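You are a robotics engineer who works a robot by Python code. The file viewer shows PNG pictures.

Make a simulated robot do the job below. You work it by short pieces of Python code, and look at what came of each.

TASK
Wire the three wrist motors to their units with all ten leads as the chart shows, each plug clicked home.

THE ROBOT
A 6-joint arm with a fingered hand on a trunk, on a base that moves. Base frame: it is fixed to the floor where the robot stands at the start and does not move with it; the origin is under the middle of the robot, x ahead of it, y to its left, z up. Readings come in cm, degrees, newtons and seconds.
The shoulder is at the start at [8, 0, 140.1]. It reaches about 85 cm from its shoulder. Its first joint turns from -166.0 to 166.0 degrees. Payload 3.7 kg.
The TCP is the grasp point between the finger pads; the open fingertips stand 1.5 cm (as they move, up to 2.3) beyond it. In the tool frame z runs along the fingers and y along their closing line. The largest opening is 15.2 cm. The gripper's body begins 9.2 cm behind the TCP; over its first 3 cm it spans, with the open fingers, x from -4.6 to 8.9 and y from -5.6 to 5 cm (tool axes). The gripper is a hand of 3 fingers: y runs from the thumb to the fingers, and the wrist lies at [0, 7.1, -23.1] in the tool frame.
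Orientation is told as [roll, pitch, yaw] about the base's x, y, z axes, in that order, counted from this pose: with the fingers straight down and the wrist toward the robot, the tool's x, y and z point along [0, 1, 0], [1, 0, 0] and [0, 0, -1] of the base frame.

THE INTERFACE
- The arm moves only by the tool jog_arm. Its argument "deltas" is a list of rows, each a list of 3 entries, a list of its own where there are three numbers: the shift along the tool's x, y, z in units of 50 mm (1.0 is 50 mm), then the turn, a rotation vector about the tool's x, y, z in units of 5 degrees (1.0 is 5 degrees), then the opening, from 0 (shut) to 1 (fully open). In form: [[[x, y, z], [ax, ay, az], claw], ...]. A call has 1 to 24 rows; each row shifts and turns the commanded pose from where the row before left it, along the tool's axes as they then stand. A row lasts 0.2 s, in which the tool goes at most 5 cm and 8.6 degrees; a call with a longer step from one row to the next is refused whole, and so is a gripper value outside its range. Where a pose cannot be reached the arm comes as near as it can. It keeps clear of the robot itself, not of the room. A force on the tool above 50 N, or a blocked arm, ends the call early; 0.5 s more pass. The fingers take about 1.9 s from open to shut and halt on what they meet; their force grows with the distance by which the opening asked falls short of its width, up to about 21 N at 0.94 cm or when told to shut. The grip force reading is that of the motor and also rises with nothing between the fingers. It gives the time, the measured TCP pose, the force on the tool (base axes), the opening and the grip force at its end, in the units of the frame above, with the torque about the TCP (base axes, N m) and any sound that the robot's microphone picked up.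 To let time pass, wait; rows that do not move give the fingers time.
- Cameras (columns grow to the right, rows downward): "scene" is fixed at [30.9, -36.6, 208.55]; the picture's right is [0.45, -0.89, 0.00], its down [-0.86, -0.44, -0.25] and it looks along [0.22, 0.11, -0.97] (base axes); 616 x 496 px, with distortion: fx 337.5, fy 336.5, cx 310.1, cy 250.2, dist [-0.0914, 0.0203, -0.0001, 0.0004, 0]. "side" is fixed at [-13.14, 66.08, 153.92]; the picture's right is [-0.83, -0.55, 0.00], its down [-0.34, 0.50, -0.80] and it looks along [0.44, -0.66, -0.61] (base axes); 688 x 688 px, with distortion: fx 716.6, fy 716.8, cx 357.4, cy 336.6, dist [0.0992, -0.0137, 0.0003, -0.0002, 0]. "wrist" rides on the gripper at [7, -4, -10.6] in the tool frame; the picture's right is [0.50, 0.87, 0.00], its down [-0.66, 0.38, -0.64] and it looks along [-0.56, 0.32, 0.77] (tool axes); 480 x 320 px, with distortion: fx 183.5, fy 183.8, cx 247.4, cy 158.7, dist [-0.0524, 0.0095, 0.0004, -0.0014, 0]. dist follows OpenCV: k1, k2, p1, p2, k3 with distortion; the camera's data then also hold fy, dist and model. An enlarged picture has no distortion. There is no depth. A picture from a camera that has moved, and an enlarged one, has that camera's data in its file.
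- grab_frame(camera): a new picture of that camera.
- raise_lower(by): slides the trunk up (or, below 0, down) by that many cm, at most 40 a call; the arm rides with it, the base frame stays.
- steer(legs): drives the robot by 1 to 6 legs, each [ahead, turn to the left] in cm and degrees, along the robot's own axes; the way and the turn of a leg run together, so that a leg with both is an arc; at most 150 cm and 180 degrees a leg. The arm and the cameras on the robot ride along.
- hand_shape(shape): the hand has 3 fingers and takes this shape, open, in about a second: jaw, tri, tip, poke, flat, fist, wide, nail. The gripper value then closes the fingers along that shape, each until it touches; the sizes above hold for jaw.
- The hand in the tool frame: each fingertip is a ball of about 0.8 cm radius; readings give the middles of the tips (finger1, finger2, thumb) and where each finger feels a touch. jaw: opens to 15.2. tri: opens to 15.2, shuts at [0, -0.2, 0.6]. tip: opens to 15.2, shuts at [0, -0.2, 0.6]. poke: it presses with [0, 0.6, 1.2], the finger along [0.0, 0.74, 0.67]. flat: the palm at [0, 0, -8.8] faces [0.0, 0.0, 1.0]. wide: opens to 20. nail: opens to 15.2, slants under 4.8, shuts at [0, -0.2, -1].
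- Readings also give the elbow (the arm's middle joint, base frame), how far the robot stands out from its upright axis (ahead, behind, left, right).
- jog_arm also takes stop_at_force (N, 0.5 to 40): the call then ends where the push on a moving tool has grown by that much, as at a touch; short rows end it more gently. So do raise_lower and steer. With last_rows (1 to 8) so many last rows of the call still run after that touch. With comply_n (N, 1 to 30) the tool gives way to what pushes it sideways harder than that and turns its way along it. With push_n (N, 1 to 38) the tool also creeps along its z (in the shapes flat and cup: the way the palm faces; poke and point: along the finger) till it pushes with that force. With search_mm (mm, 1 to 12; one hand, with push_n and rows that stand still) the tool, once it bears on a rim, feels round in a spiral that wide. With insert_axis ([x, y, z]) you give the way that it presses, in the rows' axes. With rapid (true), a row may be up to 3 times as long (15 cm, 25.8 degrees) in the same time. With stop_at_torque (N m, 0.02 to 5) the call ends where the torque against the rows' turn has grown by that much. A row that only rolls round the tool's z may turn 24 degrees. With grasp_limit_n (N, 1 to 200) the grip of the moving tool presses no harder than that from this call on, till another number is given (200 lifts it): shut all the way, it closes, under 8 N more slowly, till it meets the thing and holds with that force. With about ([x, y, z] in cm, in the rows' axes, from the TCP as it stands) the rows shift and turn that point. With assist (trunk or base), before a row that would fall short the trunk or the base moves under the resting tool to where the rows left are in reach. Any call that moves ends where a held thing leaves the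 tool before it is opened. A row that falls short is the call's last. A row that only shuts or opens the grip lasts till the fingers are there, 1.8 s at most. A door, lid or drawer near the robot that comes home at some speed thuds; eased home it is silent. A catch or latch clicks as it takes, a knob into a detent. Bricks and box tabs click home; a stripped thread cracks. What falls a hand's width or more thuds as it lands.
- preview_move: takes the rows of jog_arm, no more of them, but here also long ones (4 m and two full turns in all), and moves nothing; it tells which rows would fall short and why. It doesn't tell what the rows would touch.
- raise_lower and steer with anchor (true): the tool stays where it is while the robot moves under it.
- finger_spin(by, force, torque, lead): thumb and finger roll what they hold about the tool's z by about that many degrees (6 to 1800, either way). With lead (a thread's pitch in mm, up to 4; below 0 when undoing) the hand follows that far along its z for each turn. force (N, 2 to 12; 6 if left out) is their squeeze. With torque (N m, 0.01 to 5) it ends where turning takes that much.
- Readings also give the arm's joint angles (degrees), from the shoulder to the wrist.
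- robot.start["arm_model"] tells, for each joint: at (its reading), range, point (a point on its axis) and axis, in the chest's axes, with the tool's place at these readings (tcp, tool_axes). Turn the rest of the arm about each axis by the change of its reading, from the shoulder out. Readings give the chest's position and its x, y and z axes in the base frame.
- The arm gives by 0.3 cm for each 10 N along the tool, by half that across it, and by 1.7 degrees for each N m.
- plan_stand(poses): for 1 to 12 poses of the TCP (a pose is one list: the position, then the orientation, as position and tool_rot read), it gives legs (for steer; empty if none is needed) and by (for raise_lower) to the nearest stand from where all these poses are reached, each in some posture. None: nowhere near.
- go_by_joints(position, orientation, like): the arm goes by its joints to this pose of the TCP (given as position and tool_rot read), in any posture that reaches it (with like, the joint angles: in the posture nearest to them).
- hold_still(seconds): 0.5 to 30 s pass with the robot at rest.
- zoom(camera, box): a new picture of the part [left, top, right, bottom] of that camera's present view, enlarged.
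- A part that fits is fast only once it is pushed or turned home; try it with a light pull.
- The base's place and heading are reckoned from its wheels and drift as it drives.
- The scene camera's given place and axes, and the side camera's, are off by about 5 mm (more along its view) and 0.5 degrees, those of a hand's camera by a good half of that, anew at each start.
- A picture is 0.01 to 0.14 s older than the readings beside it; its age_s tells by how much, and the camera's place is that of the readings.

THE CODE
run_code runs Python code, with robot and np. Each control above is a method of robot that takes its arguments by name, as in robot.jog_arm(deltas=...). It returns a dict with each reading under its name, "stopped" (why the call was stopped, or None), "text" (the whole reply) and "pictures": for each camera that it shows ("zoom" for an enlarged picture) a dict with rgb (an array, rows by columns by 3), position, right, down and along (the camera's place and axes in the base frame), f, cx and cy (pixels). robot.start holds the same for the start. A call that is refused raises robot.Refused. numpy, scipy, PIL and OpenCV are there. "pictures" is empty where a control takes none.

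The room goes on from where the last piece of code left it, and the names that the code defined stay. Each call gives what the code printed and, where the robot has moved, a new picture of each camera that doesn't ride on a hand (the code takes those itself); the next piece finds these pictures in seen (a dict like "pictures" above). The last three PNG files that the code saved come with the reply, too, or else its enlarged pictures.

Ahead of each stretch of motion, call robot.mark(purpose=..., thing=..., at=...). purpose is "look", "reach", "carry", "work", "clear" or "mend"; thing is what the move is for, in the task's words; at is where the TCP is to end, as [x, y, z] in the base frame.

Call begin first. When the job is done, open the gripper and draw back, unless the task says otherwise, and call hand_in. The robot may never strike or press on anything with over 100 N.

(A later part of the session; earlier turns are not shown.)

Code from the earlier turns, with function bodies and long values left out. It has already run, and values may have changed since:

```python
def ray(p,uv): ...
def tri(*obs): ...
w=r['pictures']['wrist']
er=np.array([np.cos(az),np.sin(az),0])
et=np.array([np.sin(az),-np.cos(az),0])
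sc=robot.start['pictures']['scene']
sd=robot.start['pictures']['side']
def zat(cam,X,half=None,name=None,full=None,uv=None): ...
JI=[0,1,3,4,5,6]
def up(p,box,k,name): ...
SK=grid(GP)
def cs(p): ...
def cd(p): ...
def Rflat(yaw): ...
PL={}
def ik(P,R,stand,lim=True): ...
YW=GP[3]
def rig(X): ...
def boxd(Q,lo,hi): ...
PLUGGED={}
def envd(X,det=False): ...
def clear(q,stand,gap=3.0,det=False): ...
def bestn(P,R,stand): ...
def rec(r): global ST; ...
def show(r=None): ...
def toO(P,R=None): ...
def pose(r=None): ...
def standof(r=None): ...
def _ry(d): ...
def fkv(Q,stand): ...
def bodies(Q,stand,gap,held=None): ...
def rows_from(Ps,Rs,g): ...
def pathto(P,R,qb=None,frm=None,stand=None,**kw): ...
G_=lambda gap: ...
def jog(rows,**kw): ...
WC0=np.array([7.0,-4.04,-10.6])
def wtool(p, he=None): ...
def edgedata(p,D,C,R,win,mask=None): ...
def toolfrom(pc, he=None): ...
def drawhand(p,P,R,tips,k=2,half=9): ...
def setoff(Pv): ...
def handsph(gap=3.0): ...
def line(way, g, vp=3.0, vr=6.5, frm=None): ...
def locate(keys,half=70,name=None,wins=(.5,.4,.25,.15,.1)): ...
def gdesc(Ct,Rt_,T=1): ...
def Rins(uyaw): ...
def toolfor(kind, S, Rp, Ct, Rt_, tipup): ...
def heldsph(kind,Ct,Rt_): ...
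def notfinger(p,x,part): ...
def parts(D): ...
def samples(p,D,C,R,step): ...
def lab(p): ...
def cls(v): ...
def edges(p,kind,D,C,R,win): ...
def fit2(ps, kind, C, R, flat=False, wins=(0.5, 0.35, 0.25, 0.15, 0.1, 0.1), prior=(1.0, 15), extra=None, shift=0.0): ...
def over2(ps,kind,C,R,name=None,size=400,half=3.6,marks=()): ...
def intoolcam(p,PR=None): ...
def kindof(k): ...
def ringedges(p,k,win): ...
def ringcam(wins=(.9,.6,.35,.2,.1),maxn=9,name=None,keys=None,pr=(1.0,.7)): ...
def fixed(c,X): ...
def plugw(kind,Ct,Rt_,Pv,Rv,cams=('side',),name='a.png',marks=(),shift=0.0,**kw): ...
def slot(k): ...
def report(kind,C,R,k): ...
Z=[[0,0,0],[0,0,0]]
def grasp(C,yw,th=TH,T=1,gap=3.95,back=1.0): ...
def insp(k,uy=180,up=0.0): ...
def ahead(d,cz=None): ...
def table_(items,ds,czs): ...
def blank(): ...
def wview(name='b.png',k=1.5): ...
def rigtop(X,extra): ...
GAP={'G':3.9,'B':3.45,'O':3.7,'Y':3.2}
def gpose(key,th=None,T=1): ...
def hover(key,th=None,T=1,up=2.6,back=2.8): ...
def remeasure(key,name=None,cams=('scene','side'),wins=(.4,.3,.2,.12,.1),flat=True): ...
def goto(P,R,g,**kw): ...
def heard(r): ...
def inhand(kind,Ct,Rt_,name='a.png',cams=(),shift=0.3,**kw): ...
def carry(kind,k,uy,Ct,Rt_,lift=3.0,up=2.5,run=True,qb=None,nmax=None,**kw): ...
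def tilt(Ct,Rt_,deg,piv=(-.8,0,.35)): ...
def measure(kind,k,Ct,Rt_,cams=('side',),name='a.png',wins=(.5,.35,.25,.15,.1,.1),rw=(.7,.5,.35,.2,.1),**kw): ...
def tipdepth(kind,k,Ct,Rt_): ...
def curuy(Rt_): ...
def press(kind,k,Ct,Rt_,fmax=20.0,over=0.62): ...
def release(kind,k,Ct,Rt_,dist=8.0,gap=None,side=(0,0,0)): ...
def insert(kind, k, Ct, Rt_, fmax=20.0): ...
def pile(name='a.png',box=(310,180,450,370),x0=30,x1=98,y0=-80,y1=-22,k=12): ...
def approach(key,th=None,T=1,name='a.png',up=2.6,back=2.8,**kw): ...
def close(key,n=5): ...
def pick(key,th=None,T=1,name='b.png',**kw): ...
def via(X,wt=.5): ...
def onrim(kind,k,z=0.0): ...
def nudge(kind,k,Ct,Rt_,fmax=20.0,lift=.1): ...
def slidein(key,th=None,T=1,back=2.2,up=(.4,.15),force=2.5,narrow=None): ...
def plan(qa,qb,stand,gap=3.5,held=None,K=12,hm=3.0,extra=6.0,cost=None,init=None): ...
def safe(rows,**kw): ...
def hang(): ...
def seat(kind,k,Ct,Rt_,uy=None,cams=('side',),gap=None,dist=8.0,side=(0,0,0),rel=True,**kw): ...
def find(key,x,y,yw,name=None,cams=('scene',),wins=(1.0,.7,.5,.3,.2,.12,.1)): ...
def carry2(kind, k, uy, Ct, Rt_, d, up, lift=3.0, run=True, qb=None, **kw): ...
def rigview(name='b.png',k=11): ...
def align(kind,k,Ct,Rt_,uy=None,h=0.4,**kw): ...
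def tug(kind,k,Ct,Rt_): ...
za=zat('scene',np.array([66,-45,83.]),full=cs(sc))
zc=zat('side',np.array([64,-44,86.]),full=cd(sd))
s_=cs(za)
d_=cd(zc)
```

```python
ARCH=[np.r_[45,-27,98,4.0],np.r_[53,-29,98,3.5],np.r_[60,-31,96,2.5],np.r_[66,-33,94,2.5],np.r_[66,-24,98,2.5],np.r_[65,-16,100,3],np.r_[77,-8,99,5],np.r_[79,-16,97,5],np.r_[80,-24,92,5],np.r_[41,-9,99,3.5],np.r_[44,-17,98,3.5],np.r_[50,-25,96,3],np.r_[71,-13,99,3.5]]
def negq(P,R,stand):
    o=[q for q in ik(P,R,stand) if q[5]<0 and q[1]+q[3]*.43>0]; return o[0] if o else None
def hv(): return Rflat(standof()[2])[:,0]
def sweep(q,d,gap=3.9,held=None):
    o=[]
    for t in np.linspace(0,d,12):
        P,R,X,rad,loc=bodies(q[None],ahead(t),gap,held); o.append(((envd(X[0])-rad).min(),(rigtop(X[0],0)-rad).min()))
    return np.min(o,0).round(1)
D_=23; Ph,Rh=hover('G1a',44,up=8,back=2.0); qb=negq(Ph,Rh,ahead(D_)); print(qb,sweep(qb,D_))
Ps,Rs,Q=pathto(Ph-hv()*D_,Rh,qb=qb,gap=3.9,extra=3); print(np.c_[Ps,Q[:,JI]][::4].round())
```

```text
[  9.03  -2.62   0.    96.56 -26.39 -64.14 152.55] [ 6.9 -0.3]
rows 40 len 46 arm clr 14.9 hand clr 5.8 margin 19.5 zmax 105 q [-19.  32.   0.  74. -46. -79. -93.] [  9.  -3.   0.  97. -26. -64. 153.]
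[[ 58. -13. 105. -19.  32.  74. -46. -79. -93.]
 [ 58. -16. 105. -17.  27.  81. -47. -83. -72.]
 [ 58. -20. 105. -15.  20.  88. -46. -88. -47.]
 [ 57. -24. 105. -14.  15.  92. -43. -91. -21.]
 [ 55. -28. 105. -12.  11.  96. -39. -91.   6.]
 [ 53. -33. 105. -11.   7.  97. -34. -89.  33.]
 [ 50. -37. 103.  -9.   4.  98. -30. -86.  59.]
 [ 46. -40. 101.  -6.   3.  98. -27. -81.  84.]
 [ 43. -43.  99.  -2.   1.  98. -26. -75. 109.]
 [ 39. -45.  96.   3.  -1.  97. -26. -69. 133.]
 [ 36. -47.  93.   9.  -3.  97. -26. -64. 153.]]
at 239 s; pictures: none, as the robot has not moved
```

```python
_rigtop=rigtop; PAD=2.0
def rigtop(X,extra):
    Q=rig(X); d=np.minimum(boxd(Q,[-11.3,-14.2,80],[8.7,17.1,90.4+extra]),boxd(Q,[12.2,-14,80],[35.9,17.1,93.4+extra]))
    for k in PLUGGED: d=np.minimum(d,boxd(X,SK[k],SK[k]+[0,0,10])-2.0-PAD)
    if len(ARCH):
        A=np.array(ARCH); d=np.minimum(d,(np.linalg.norm(X[:,None]-A[None,:,:3],axis=2)-A[None,:,3]).min(1)-PAD)
    return d
def soft(Q,gap=3.9,held=None):
    P,R,X,rad,loc=bodies(Q,standof(),gap,held); return (rigtop(X.reshape(-1,3),0).reshape(len(Q),-1)-rad).min(1)+PAD
Ps,Rs,Q=pathto(Ph-hv()*D_,Rh,qb=qb,gap=3.9,extra=3); print(Ps[::5].round(),soft(Q)[::3].round())
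robot.mark(purpose='reach',thing='green lead',at=toO(gpose('G1a',44)[0]).tolist())
r=safe(rows_from(Ps,Rs,G_(GAP['G']))); show()
r=rec(robot.steer(legs=[[D_,0]],stop_at_force=4)); show(); print(standof(),pose()[0]-Ph)
wview('b.png'); zc=zat('side',np.array([58,-36,92.]),half=90,full=cd(sd),name='c.png')
```

```text
rows 40 len 47 arm clr 15.1 hand clr 6.6 margin 19.5 zmax 108 q [-19.  32.   0.  74. -46. -79. -93.] [  9.  -3.   0.  97. -26. -64. 153.]
[[ 58. -13. 105.]
 [ 57. -16. 106.]
 [ 56. -21. 107.]
 [ 54. -26. 107.]
 [ 51. -32. 108.]
 [ 48. -38. 106.]
 [ 44. -42. 102.]
 [ 40. -45.  97.]
 [ 36. -47.  93.]] [1. 2. 3. 3. 2. 2. 2. 2. 2. 2. 2. 3. 4. 6.]
t 247.4 P [35.53, -47.52, 92.78] rot [40.1, -20.6, -166.7] F [-0.2, 0.4, 0.3] M [-0.01, -0.01, -0.01] gap 3.96 0.1 stop None
t 252.5 P [58.17, -43.42, 92.93] rot [40.1, -20.6, -166.9] F [0.6, 0.2, 0.9] M [0.0, -0.02, -0.01] gap 3.96 0.0 stop None
(np.float64(19.23320118591759), np.float64(-31.205048966931535), 10.590795161392126, np.float64(147.7021078909528)) [ 0.08 -0.21  0.39]
at 252 s; pictures: scene, side, b.png, c.png
```

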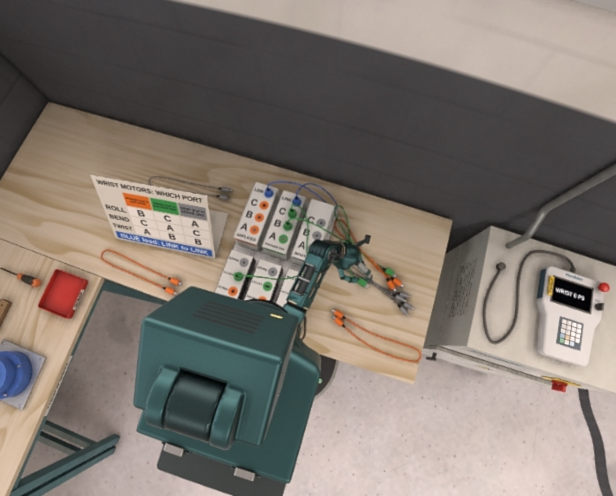

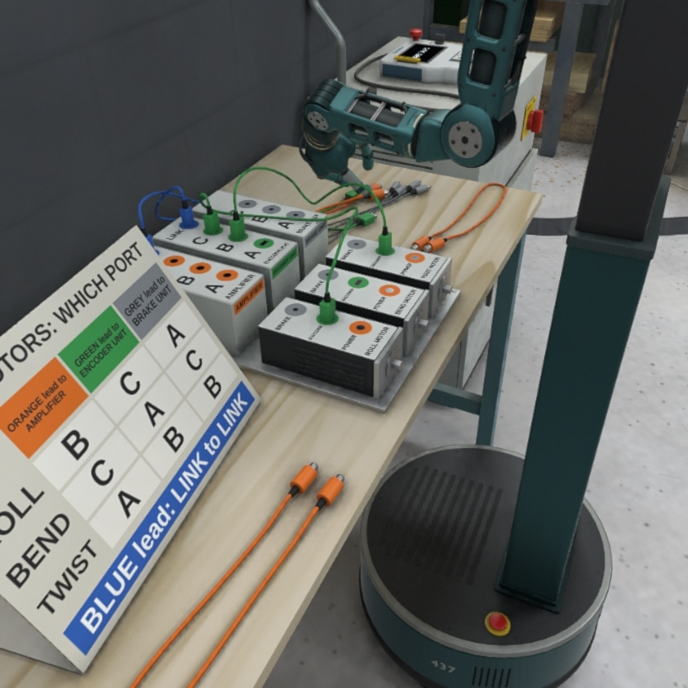

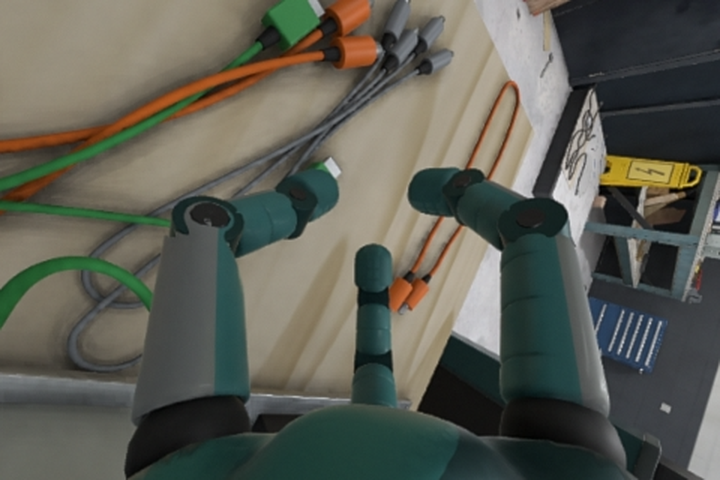

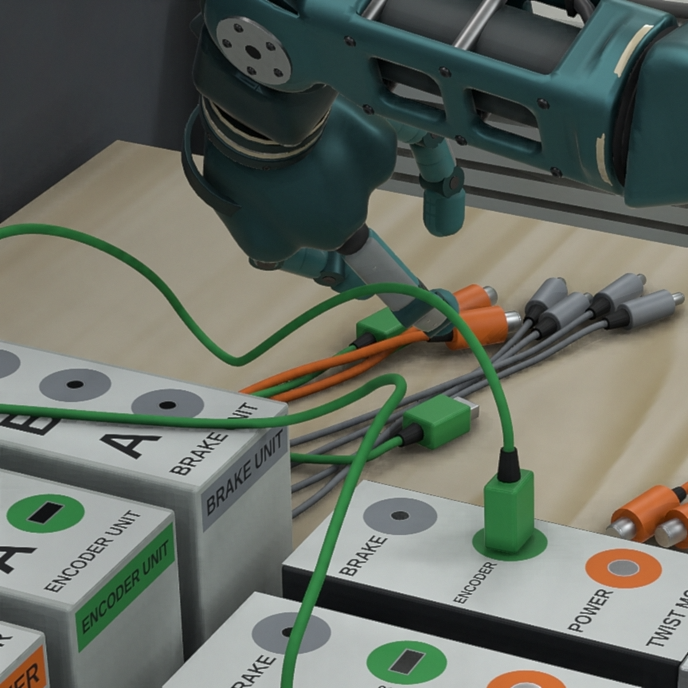

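```python
def closelow(key,sink=(.17,.1),pre=None):
    kind,C,yw=PL[key]; P_,R_=pose(); pre=pre or {'G':2.95,'B':2.45,'O':2.75,'Y':2.15}[kind]
    P1=P_-[0,0,sink[0]]; P2=P1-[0,0,sink[1]]
    rows=line([(P1,R_)],G_(pre),vp=sink[0]/2)+line([(P2,R_)],0.0,vp=max(sink[1]/2,.01),frm=(P1,R_))+[Z+[0.0]]*6
    r=jog(rows); print('gap',r['finger_gap'],r['finger_force'],'F',r.get('mean force'),r.get('touch'),r['fingertips']); P_,R_=pose()
    return R_.T@(C-P_),R_.T@Rflat(yw)
r=safe(line([hover('G1a',44,up=2.6,back=1.6)],G_(GAP['G']),vp=1.5)); remeasure('G1a','a.png',cams=('wrist',),wins=(.7,.5,.3,.2,.12,.1))
e=slidein('G1a',44,back=.5,up=(.9,.5)); remeasure('G1a','a.png',cams=('wrist',),wins=(.6,.4,.25,.15,.1))
print(Rflat(PL['G1a'][2]).T@(pose()[0]-gpose('G1a',44)[0])); wview('b.png',2)
```

```text
G1a moved [ 0.15 -0.05  0.  ] yaw -98.9 -> -98.1 (0.01, 118, 140, [140], [])
STOPPED: stopped in row 12: the force on the tool changed by as much as was asked; the commanded pose now lies on the row's line, as far along as the tool got
at [-0.13  0.01  0.03] F [0.2, 1.2, 3.2]
G1a moved [0.14 0.17 0.  ] yaw -98.1 -> -97.9 (0.015, 134, 154, [154], [])
[ 0.06 -0.1   0.03]
at 257 s; pictures: scene, side, a.png, b.png
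```

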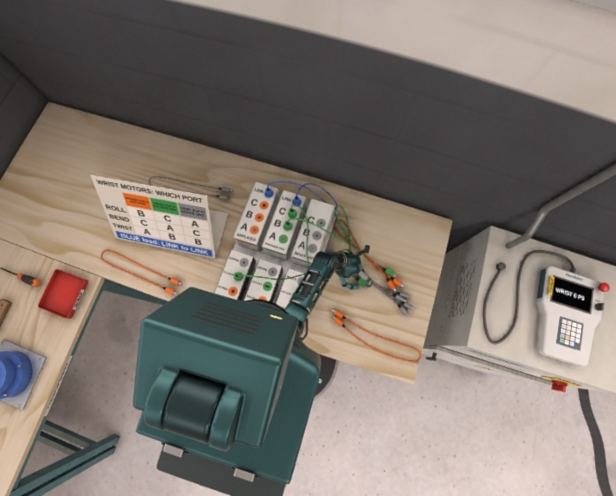

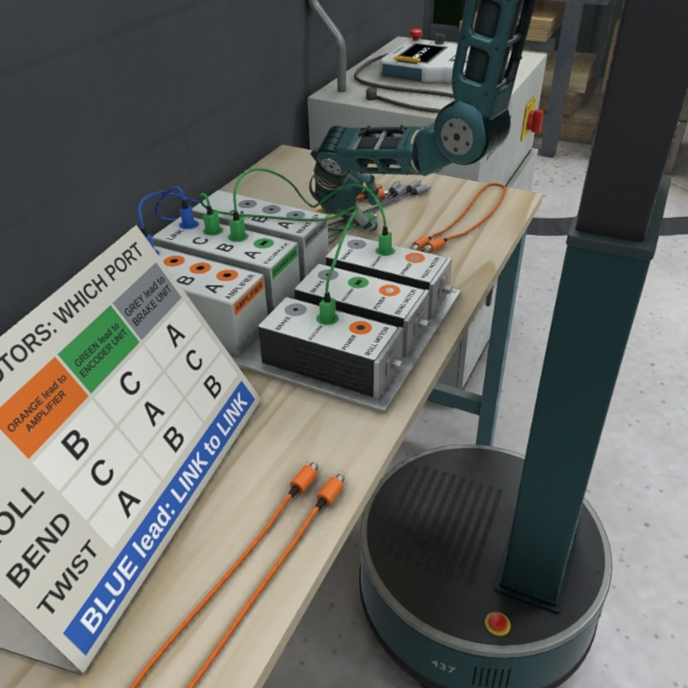

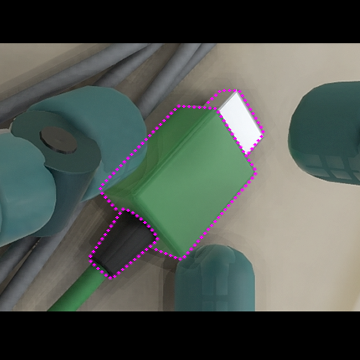

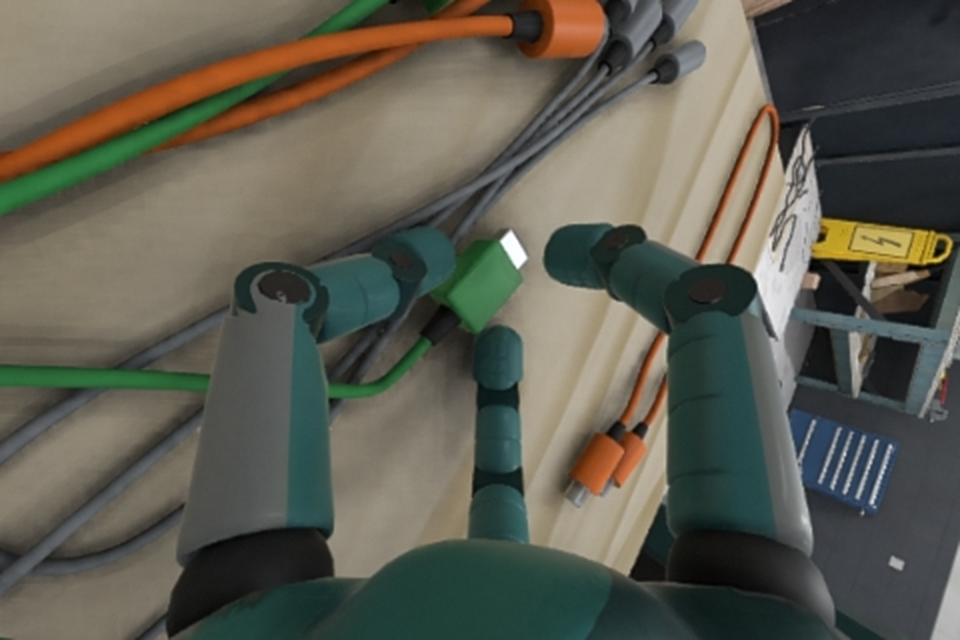

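```python
Ct,Rt_=closelow('G1a'); Ct,Rt_=inhand('G',Ct,Rt_,name='a.png',wins=(.4,.3,.2,.15,.1))
robot.mark(purpose='carry',thing='green lead',at=toO(insp('encA',up=-1)[0]).tolist())
P_,R_=pose(); r=jog(line([(P_+[0,0,.8],R_),(P_+[0,0,3.5],R_)],0.0,vp=[.5,1.0])); show(); print(r.get('touch'),r['fingertips'])
Ct,Rt_=inhand('G',*tilt(Ct,Rt_,6),name='b.png',wins=(.8,.6,.4,.25,.15,.1)); wview('c.png')
```

```text
gap 1.96 20.8 F [0.4, 0.69, 1.16] [[-0.51, -0.29, 0.52], [-1.41, 0.42, 0.61], [-0.25, -1.48, 0.56]] [[-0.25, -0.14, -0.39], [-1.71, 0.99, 0.63], [0.02, -1.92, 0.57]]
in hand [-0.65 -0.28  1.6 ] (0.009, 88, 101, [101], []) theta 45.5 side 1.8 roll -0.7 tips(a,s,u) [[-1.13, 0.02, 1.69], [-0.84, -1.66, 0.45], [-0.96, 1.72, 0.57]]
t 260.9 P [57.71, -45.25, 88.0] rot [39.7, -20.7, -165.4] F [0.1, -0.1, 0.5] M [-0.02, 0.01, -0.02] gap 1.78 11.5 stop None
[None, [-1.35, 0.44, 0.65], [-0.31, -1.41, 0.68]] [[0.16, 0.11, -0.14], [-1.71, 1.08, 0.65], [-0.01, -1.98, 0.75]]
in hand [-0.69 -0.35  1.63] (0.016, 92, 113, [113], []) theta 43.9 side -0.2 roll -2.2 tips(a,s,u) [[-0.53, -0.04, 1.95], [-0.81, -1.76, 0.52], [-0.77, 1.74, 0.55]]
at 261 s; pictures: scene, side, a.png, b.png, c.png
```

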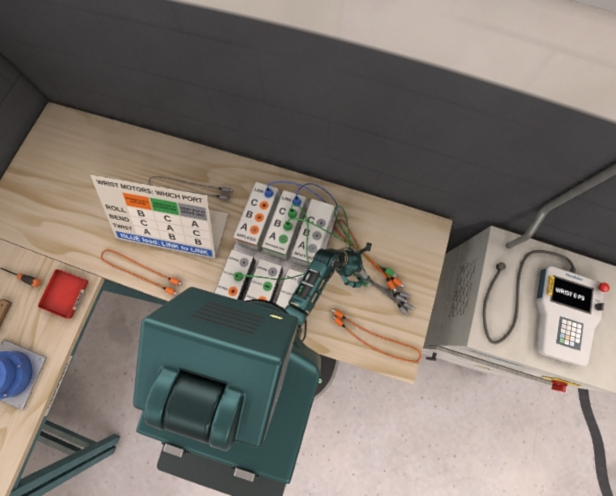

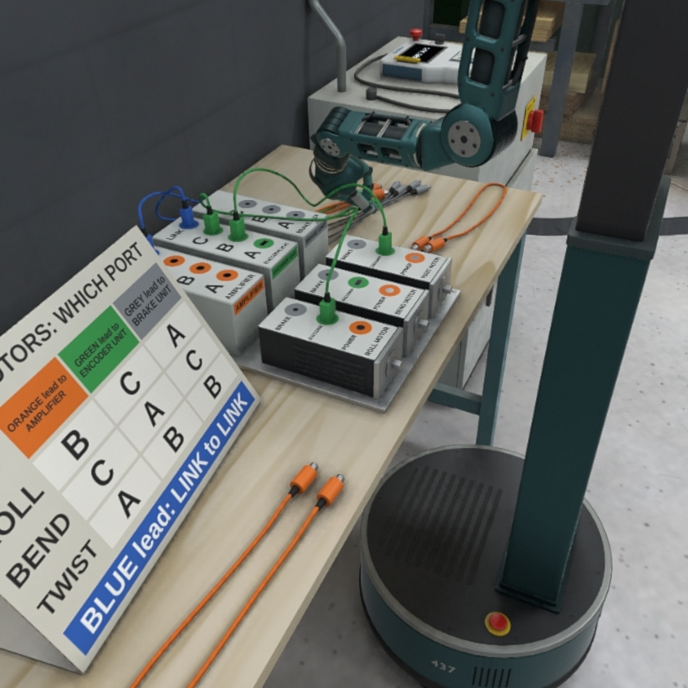

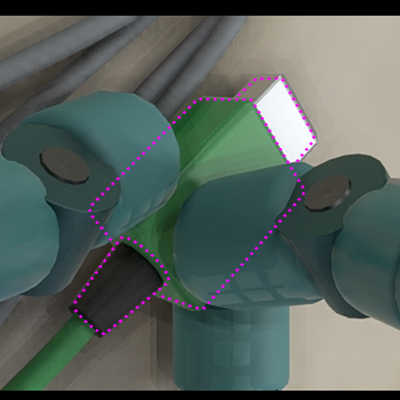

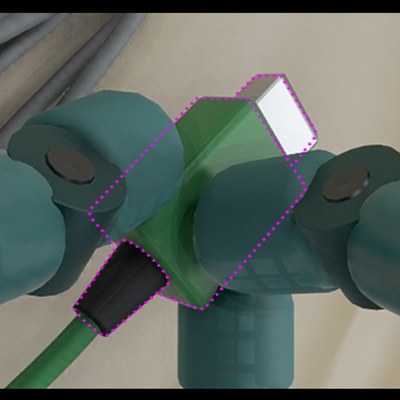

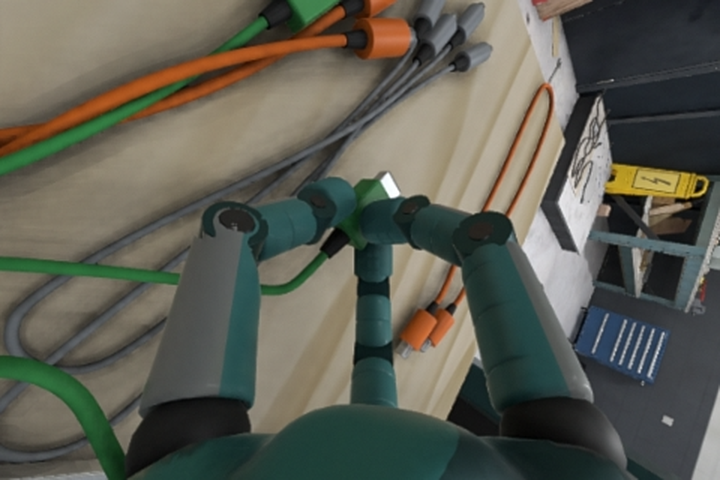

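```python
Pi,Ri_=toolfor('G',SK['encA'],Rins(YW+180),Ct,Rt_,-1.08); m,q=bestn(Pi,Ri_,standof()); print(m,q,clear(q,standof(),-1.2,True))
H=handsph(-1.2); X=Pi+H[:,:3]@Ri_.T; print((X[:6,2]-H[:6,3]-SK['encA'][2]).round(2),rig(X[:6]).round(1)[:,0])
def fingerfit():
    p=wtool(zat('wrist',None,half=90,full=w,uv=(270,150))); up(p,(0,0,480,320),2,'a.png'); return p
p=fingerfit()
rows=carry('G','encA',180,Ct,Rt_,lift=0,up=2.5,run=False,cost=via([64,-42,104],1.0))
```

```text
21.626280243526423 [-54.24 -11.42   0.    98.92 -72.24 -93.37 -45.31] {'units': (-0.2, 12)}
[ 0.35 -0.2   0.55  0.91  2.91  4.79] [15.8 12.7 11.   9.3  7.9  6.4]
rows 38 len 52 arm clr 9.2 hand clr 2.4 margin 6.8 zmax 107 q [ 13.  -3.   0.  87. -26. -54. 152.] [-54. -12.   0. 107. -73. -96. -53.]
[[  59.  -45.   88.   13.   -3.   87.  -26.  -54.  152.]
 [  60.  -47.   92.   15.   -1.   94.  -22.  -62.  137.]
 [  61.  -47.   96.   13.   -1.   98.  -22.  -68.  123.]
 [  62.  -46.   98.   10.   -2.  102.  -23.  -72.  112.]
 [  63.  -45.  100.    7.   -3.  104.  -26.  -76.  101.]
 [  63.  -44.  102.    3.   -4.  107.  -28.  -80.   90.]
 [  64.  -42.  104.   -1.   -6.  109.  -32.  -84.   79.]
 [  64.  -40.  105.   -5.   -8.  112.  -35.  -88.   69.]
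 [  63.  -38.  106.   -9.   -9.  114.  -38.  -92.   59.]
 [  63.  -35.  106.  -14.  -11.  116.  -42.  -95.   48.]
 [  63.  -33.  107.  -19.  -12.  118.  -45.  -99.   37.]
 [  62.  -30.  107.  -24.  -13.  120.  -49. -102.   26.]
 [  62.  -27.  107.  -29.  -14.  121.  -53. -105.   15.]
 [  61.  -25.  107.  -34.  -14.  122.  -56. -107.    3.]
 [  60.  -22.  107.  -39.  -14.  122.  -60. -108.   -8.]
 [  59.  -19.  106.  -44.  -14.  121.  -63. -108.  -19.]
 [  58.  -17.  104.  -48.  -13.  119.  -66. -107.  -30.]
 [  57.  -16.  103.  -51.  -13.  115.  -69. -104.  -39.]
 [  57.  -14.  100.  -53.  -12.  111.  -71.  -99.  -47.]
 [  56.  -13.   99.  -54.  -12.  107.  -73.  -96.  -53.]]
at 261 s; pictures: a.png
```

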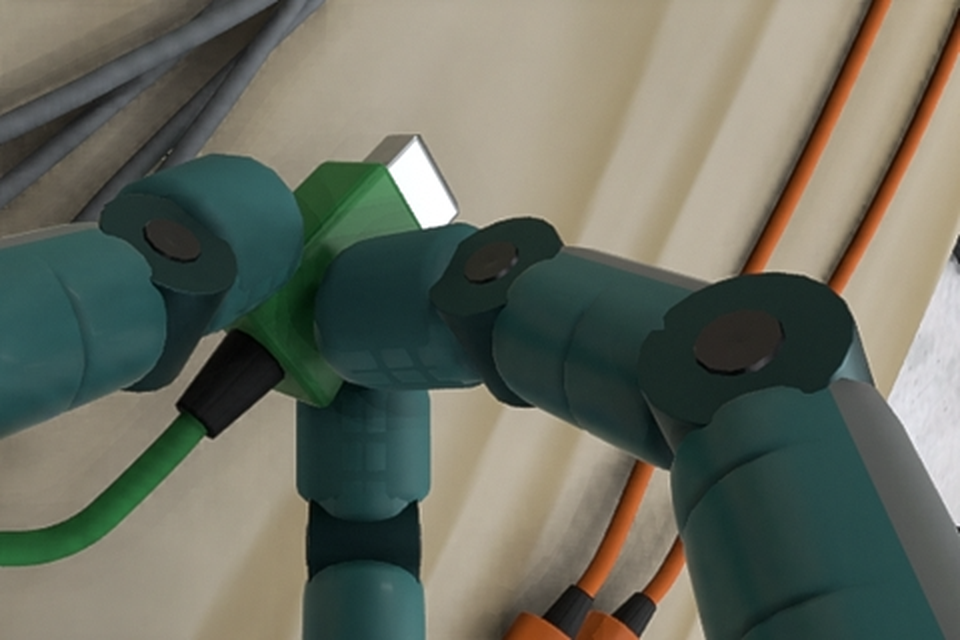

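```python
for name,uv,off in [('j3',(490,262),.8),('j2',(738,340),1.0),('j3out',(545,222),.5),('distal back',(440,226),0.0)]:
    o,v=ray(p,np.array(uv)/2); t=(off-o@et)/(v@et); X=o+t*v; Xp=(X-Ct)@Rt_; print(name,round(X@er,2),round(X[2],2),'plug frame',Xp,'over top',round(1.55-Xp[0],2))
```

```text
j3 2.16 -1.15 plug frame [0.19 0.69 4.06] over top 1.36
j2 4.24 -4.16 plug frame [-0.4   0.75  7.68] over top 1.95
j3out 2.86 -0.39 plug frame [1.22 0.39 3.99] over top 0.33
distal back 1.29 1.49 plug frame [ 1.39 -0.02  1.53] over top 0.16
at 261 s; pictures: none, as the robot has not moved
```

```python
Ps,Rs,Q=pathto(*toolfor('G',SK['encA'],Rins(YW+180),Ct,Rt_,2.5),gap=1.5,held=heldsph('G',Ct,Rt_),extra=3,cost=via([64,-42,104],1.0)); rows=rows_from(Ps,Rs,0.0); print(soft(Q,1.5)[::3].round())
r=safe(rows[:22]); show(); print(r.get('touch'))
zc=zat('side',np.array([66,-34,98.]),half=100,full=cd(sd),name='c.png'); pile('b.png',box=(270,165,450,380),y1=8,x0=40,k=10)
```

```text
rows 38 len 52 arm clr 9.2 hand clr 2.4 margin 6.8 zmax 107 q [ 13.  -3.   0.  87. -26. -54. 152.] [-54. -12.   0. 107. -73. -96. -53.]
[-1.  2.  2.  3.  3.  2.  2.  2.  2.  2.  2.  2.  2.]
t 265.8 P [61.54, -30.1, 106.43] rot [-69.2, -51.6, 48.5] F [1.2, 0.5, -0.4] M [0.0, -0.03, -0.04] gap 1.78 11.9 stop None
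[None, [-1.41, 0.53, 0.69], [-0.3, -1.46, 0.69]]
at 266 s; pictures: scene, side, c.png, b.png
```

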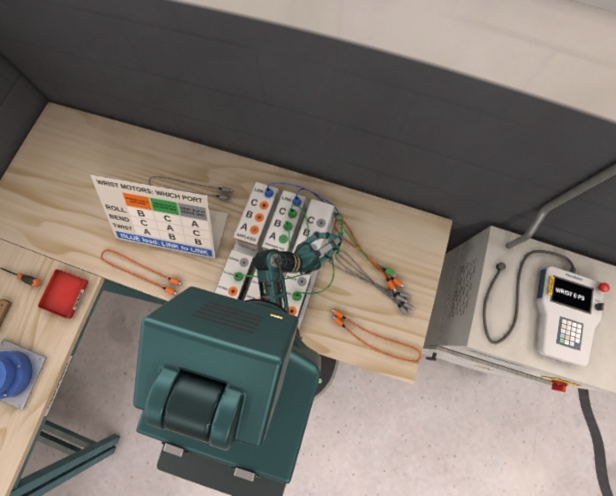

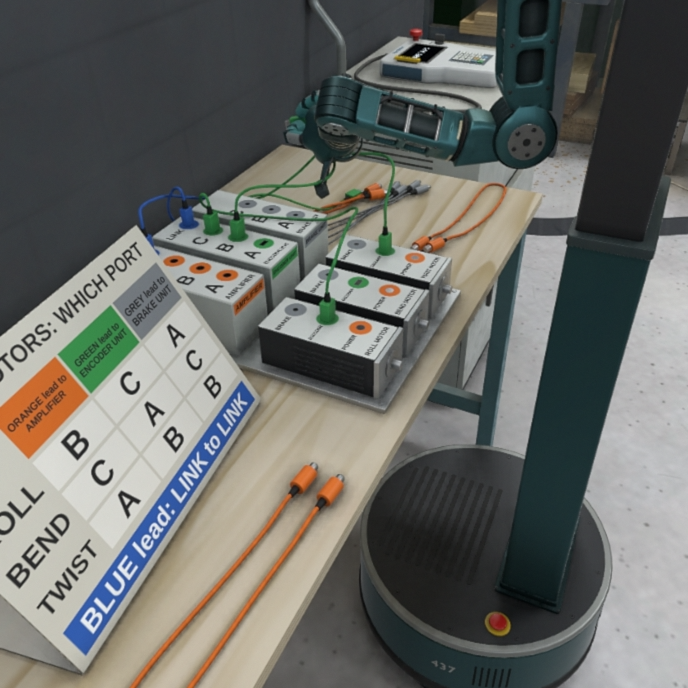

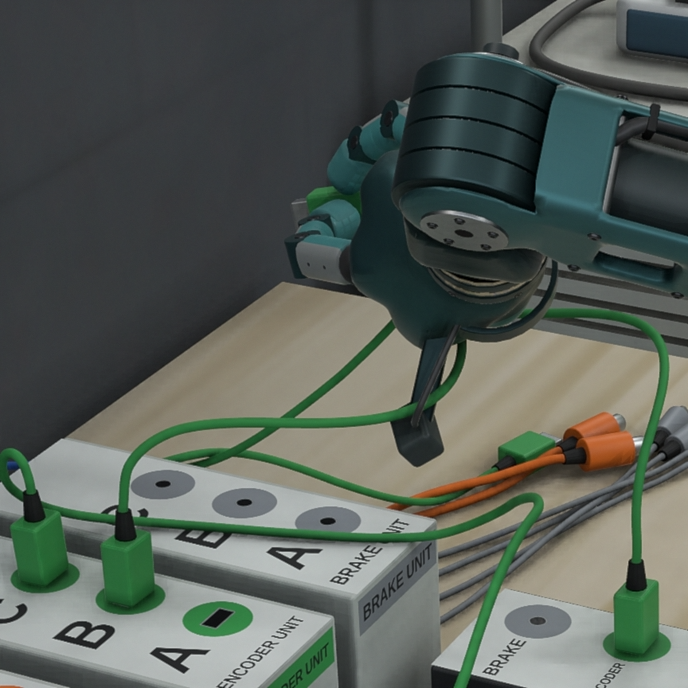

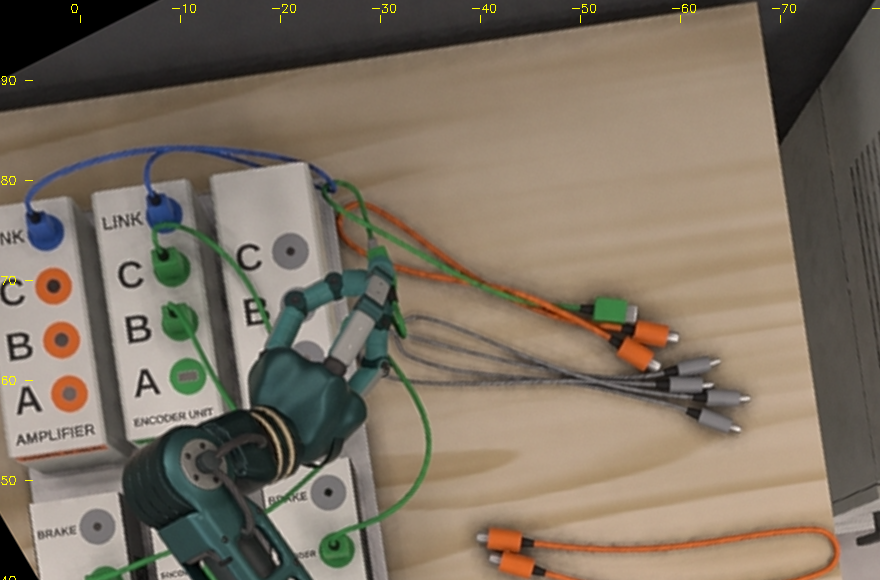

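```python
wview('a.png',2); za=zat('scene',np.array([56,-29,103.]),full=cs(sc)); up(za,(0,0,616,500),1.5,'b.png')
zc=zat('side',np.array([54,-30,102.]),full=cd(sd),name='c.png')
P_,R_=pose(); print('cam',P_+R_@WC0,'palm',P_-R_[:,2]*9,'thumb j2',P_+R_@[0,-5,-4.6],'f2 j2',P_+R_@[-4.3,2.5,-4.6],'T j2',P_+R_@[3.7,2.1,-4.3])
for i in range(22,len(Ps),3): print(i,Ps[i].round(),(Ps[i]+Rs[i]@WC0).round(),(Ps[i]+Rs[i]@[0,-5,-4.6]).round())
print('before');  
for i in range(0,23,3): print(i,Ps[i].round(),(Ps[i]+Rs[i]@WC0).round(),(Ps[i]+Rs[i]@[0,-5,-4.6]).round())
```

```text
cam [ 52.9  -21.88 101.87] palm [ 54.44 -26.15 108.75] thumb j2 [ 56.28 -30.28 103.86] f2 j2 [ 58.42 -30.16 112.23] T j2 [ 60.28 -24.2  107.21]
22 [ 62. -30. 107.] [ 53. -22. 102.] [ 56. -31. 104.]
25 [ 61. -26. 107.] [ 49. -22. 103.] [ 55. -28. 106.]
28 [ 60. -22. 107.] [ 47. -21. 103.] [ 54. -26. 107.]
31 [ 58. -18. 105.] [ 45. -22. 104.] [ 54. -23. 107.]
34 [ 57. -16. 103.] [ 45. -22. 104.] [ 54. -21. 106.]
37 [ 56. -13.  99.] [ 46. -21. 104.] [ 55. -18. 104.]
before
0 [ 59. -45.  88.] [ 66. -42.  99.] [ 64. -41.  90.]
3 [ 61. -47.  94.] [ 69. -41. 103.] [ 65. -42.  95.]
6 [ 62. -46.  98.] [ 69. -37. 104.] [ 64. -40.  97.]
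9 [ 63. -44. 101.] [ 68. -32. 105.] [ 63. -38.  99.]
12 [ 64. -42. 104.] [ 65. -29. 104.] [ 62. -36. 100.]
15 [ 64. -39. 105.] [ 62. -26. 103.] [ 60. -35. 101.]
18 [ 63. -35. 106.] [ 58. -24. 102.] [ 58. -33. 102.]
21 [ 63. -32. 107.] [ 54. -22. 102.] [ 57. -31. 104.]
at 266 s; pictures: a.png, b.png, c.png
```

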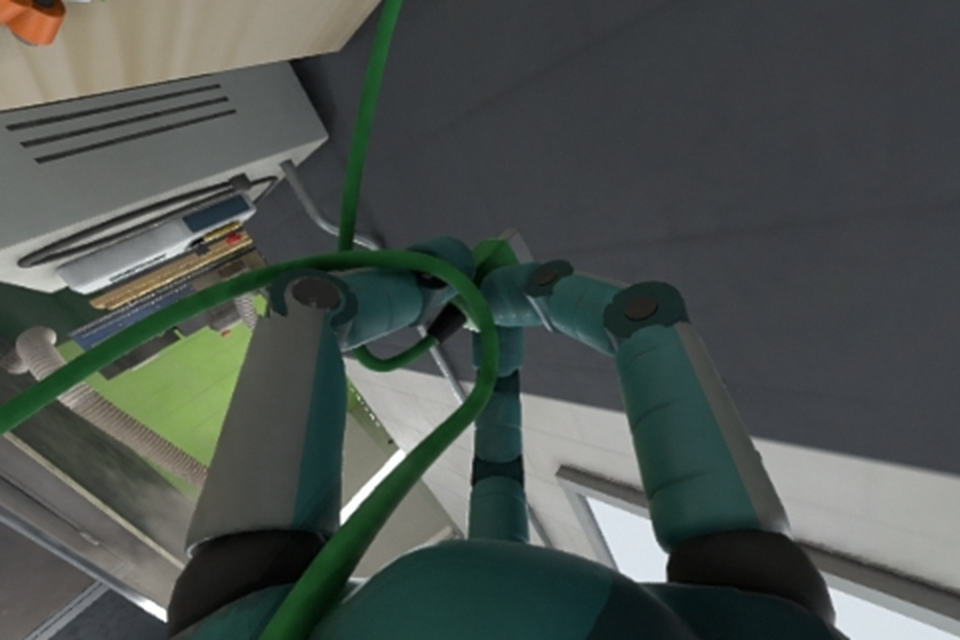

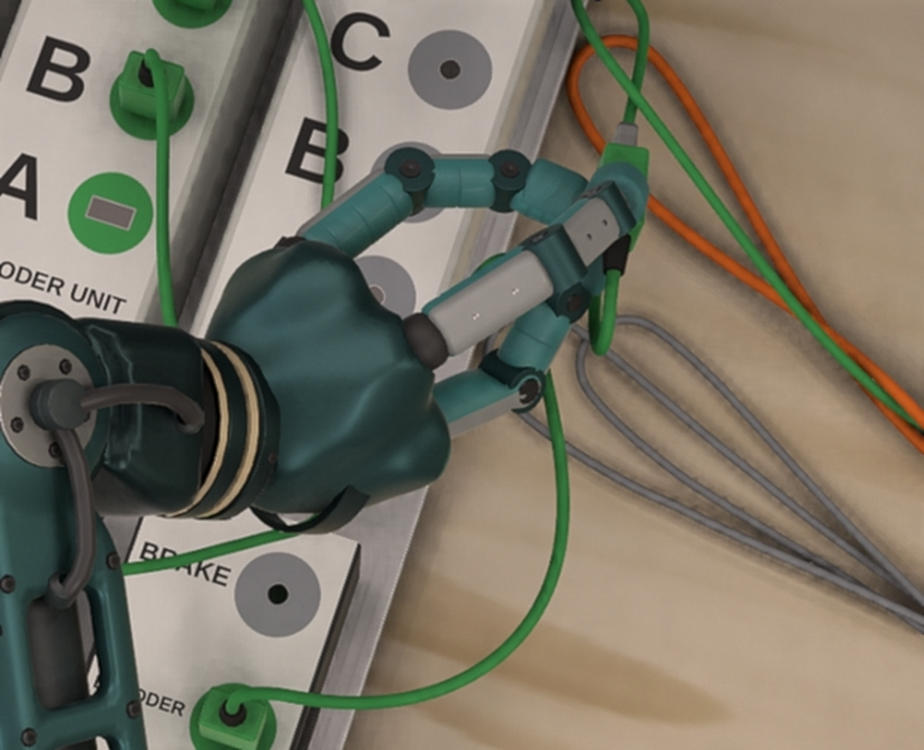

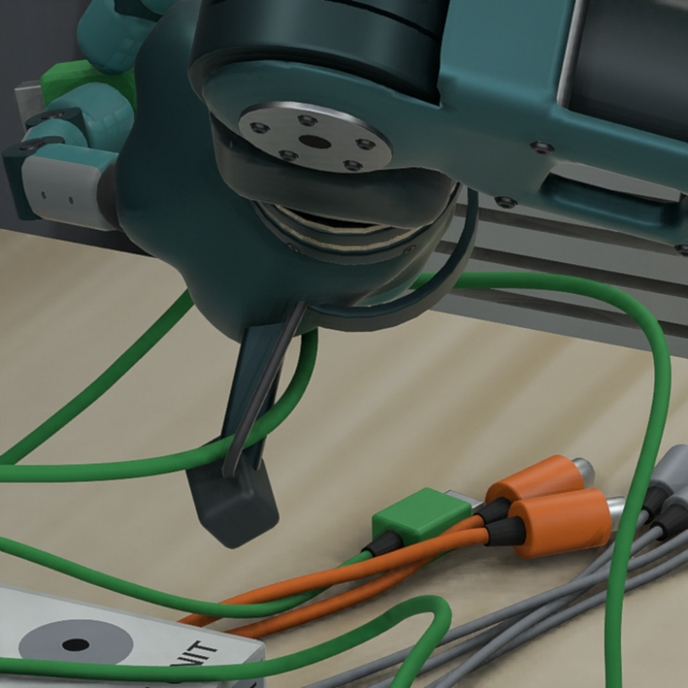

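```python
import inspect
print(pose())
```

```text
(array([ 62.4 , -29.85, 106.76]), array([[ 0.22,  0.41,  0.88],
       [ 0.78,  0.47, -0.41],
       [-0.58,  0.78, -0.22]]))
at 266 s; pictures: none, as the robot has not moved
```

```python
P,R=pose()
zat('side',np.array([52,-20,100.]),half=130,name='a.png')
zat('scene',np.array([52,-22,102.]),half=90,name='b.png')
wview('c.png',2)
```

```text
at 266 s; pictures: a.png, b.png, c.png
```

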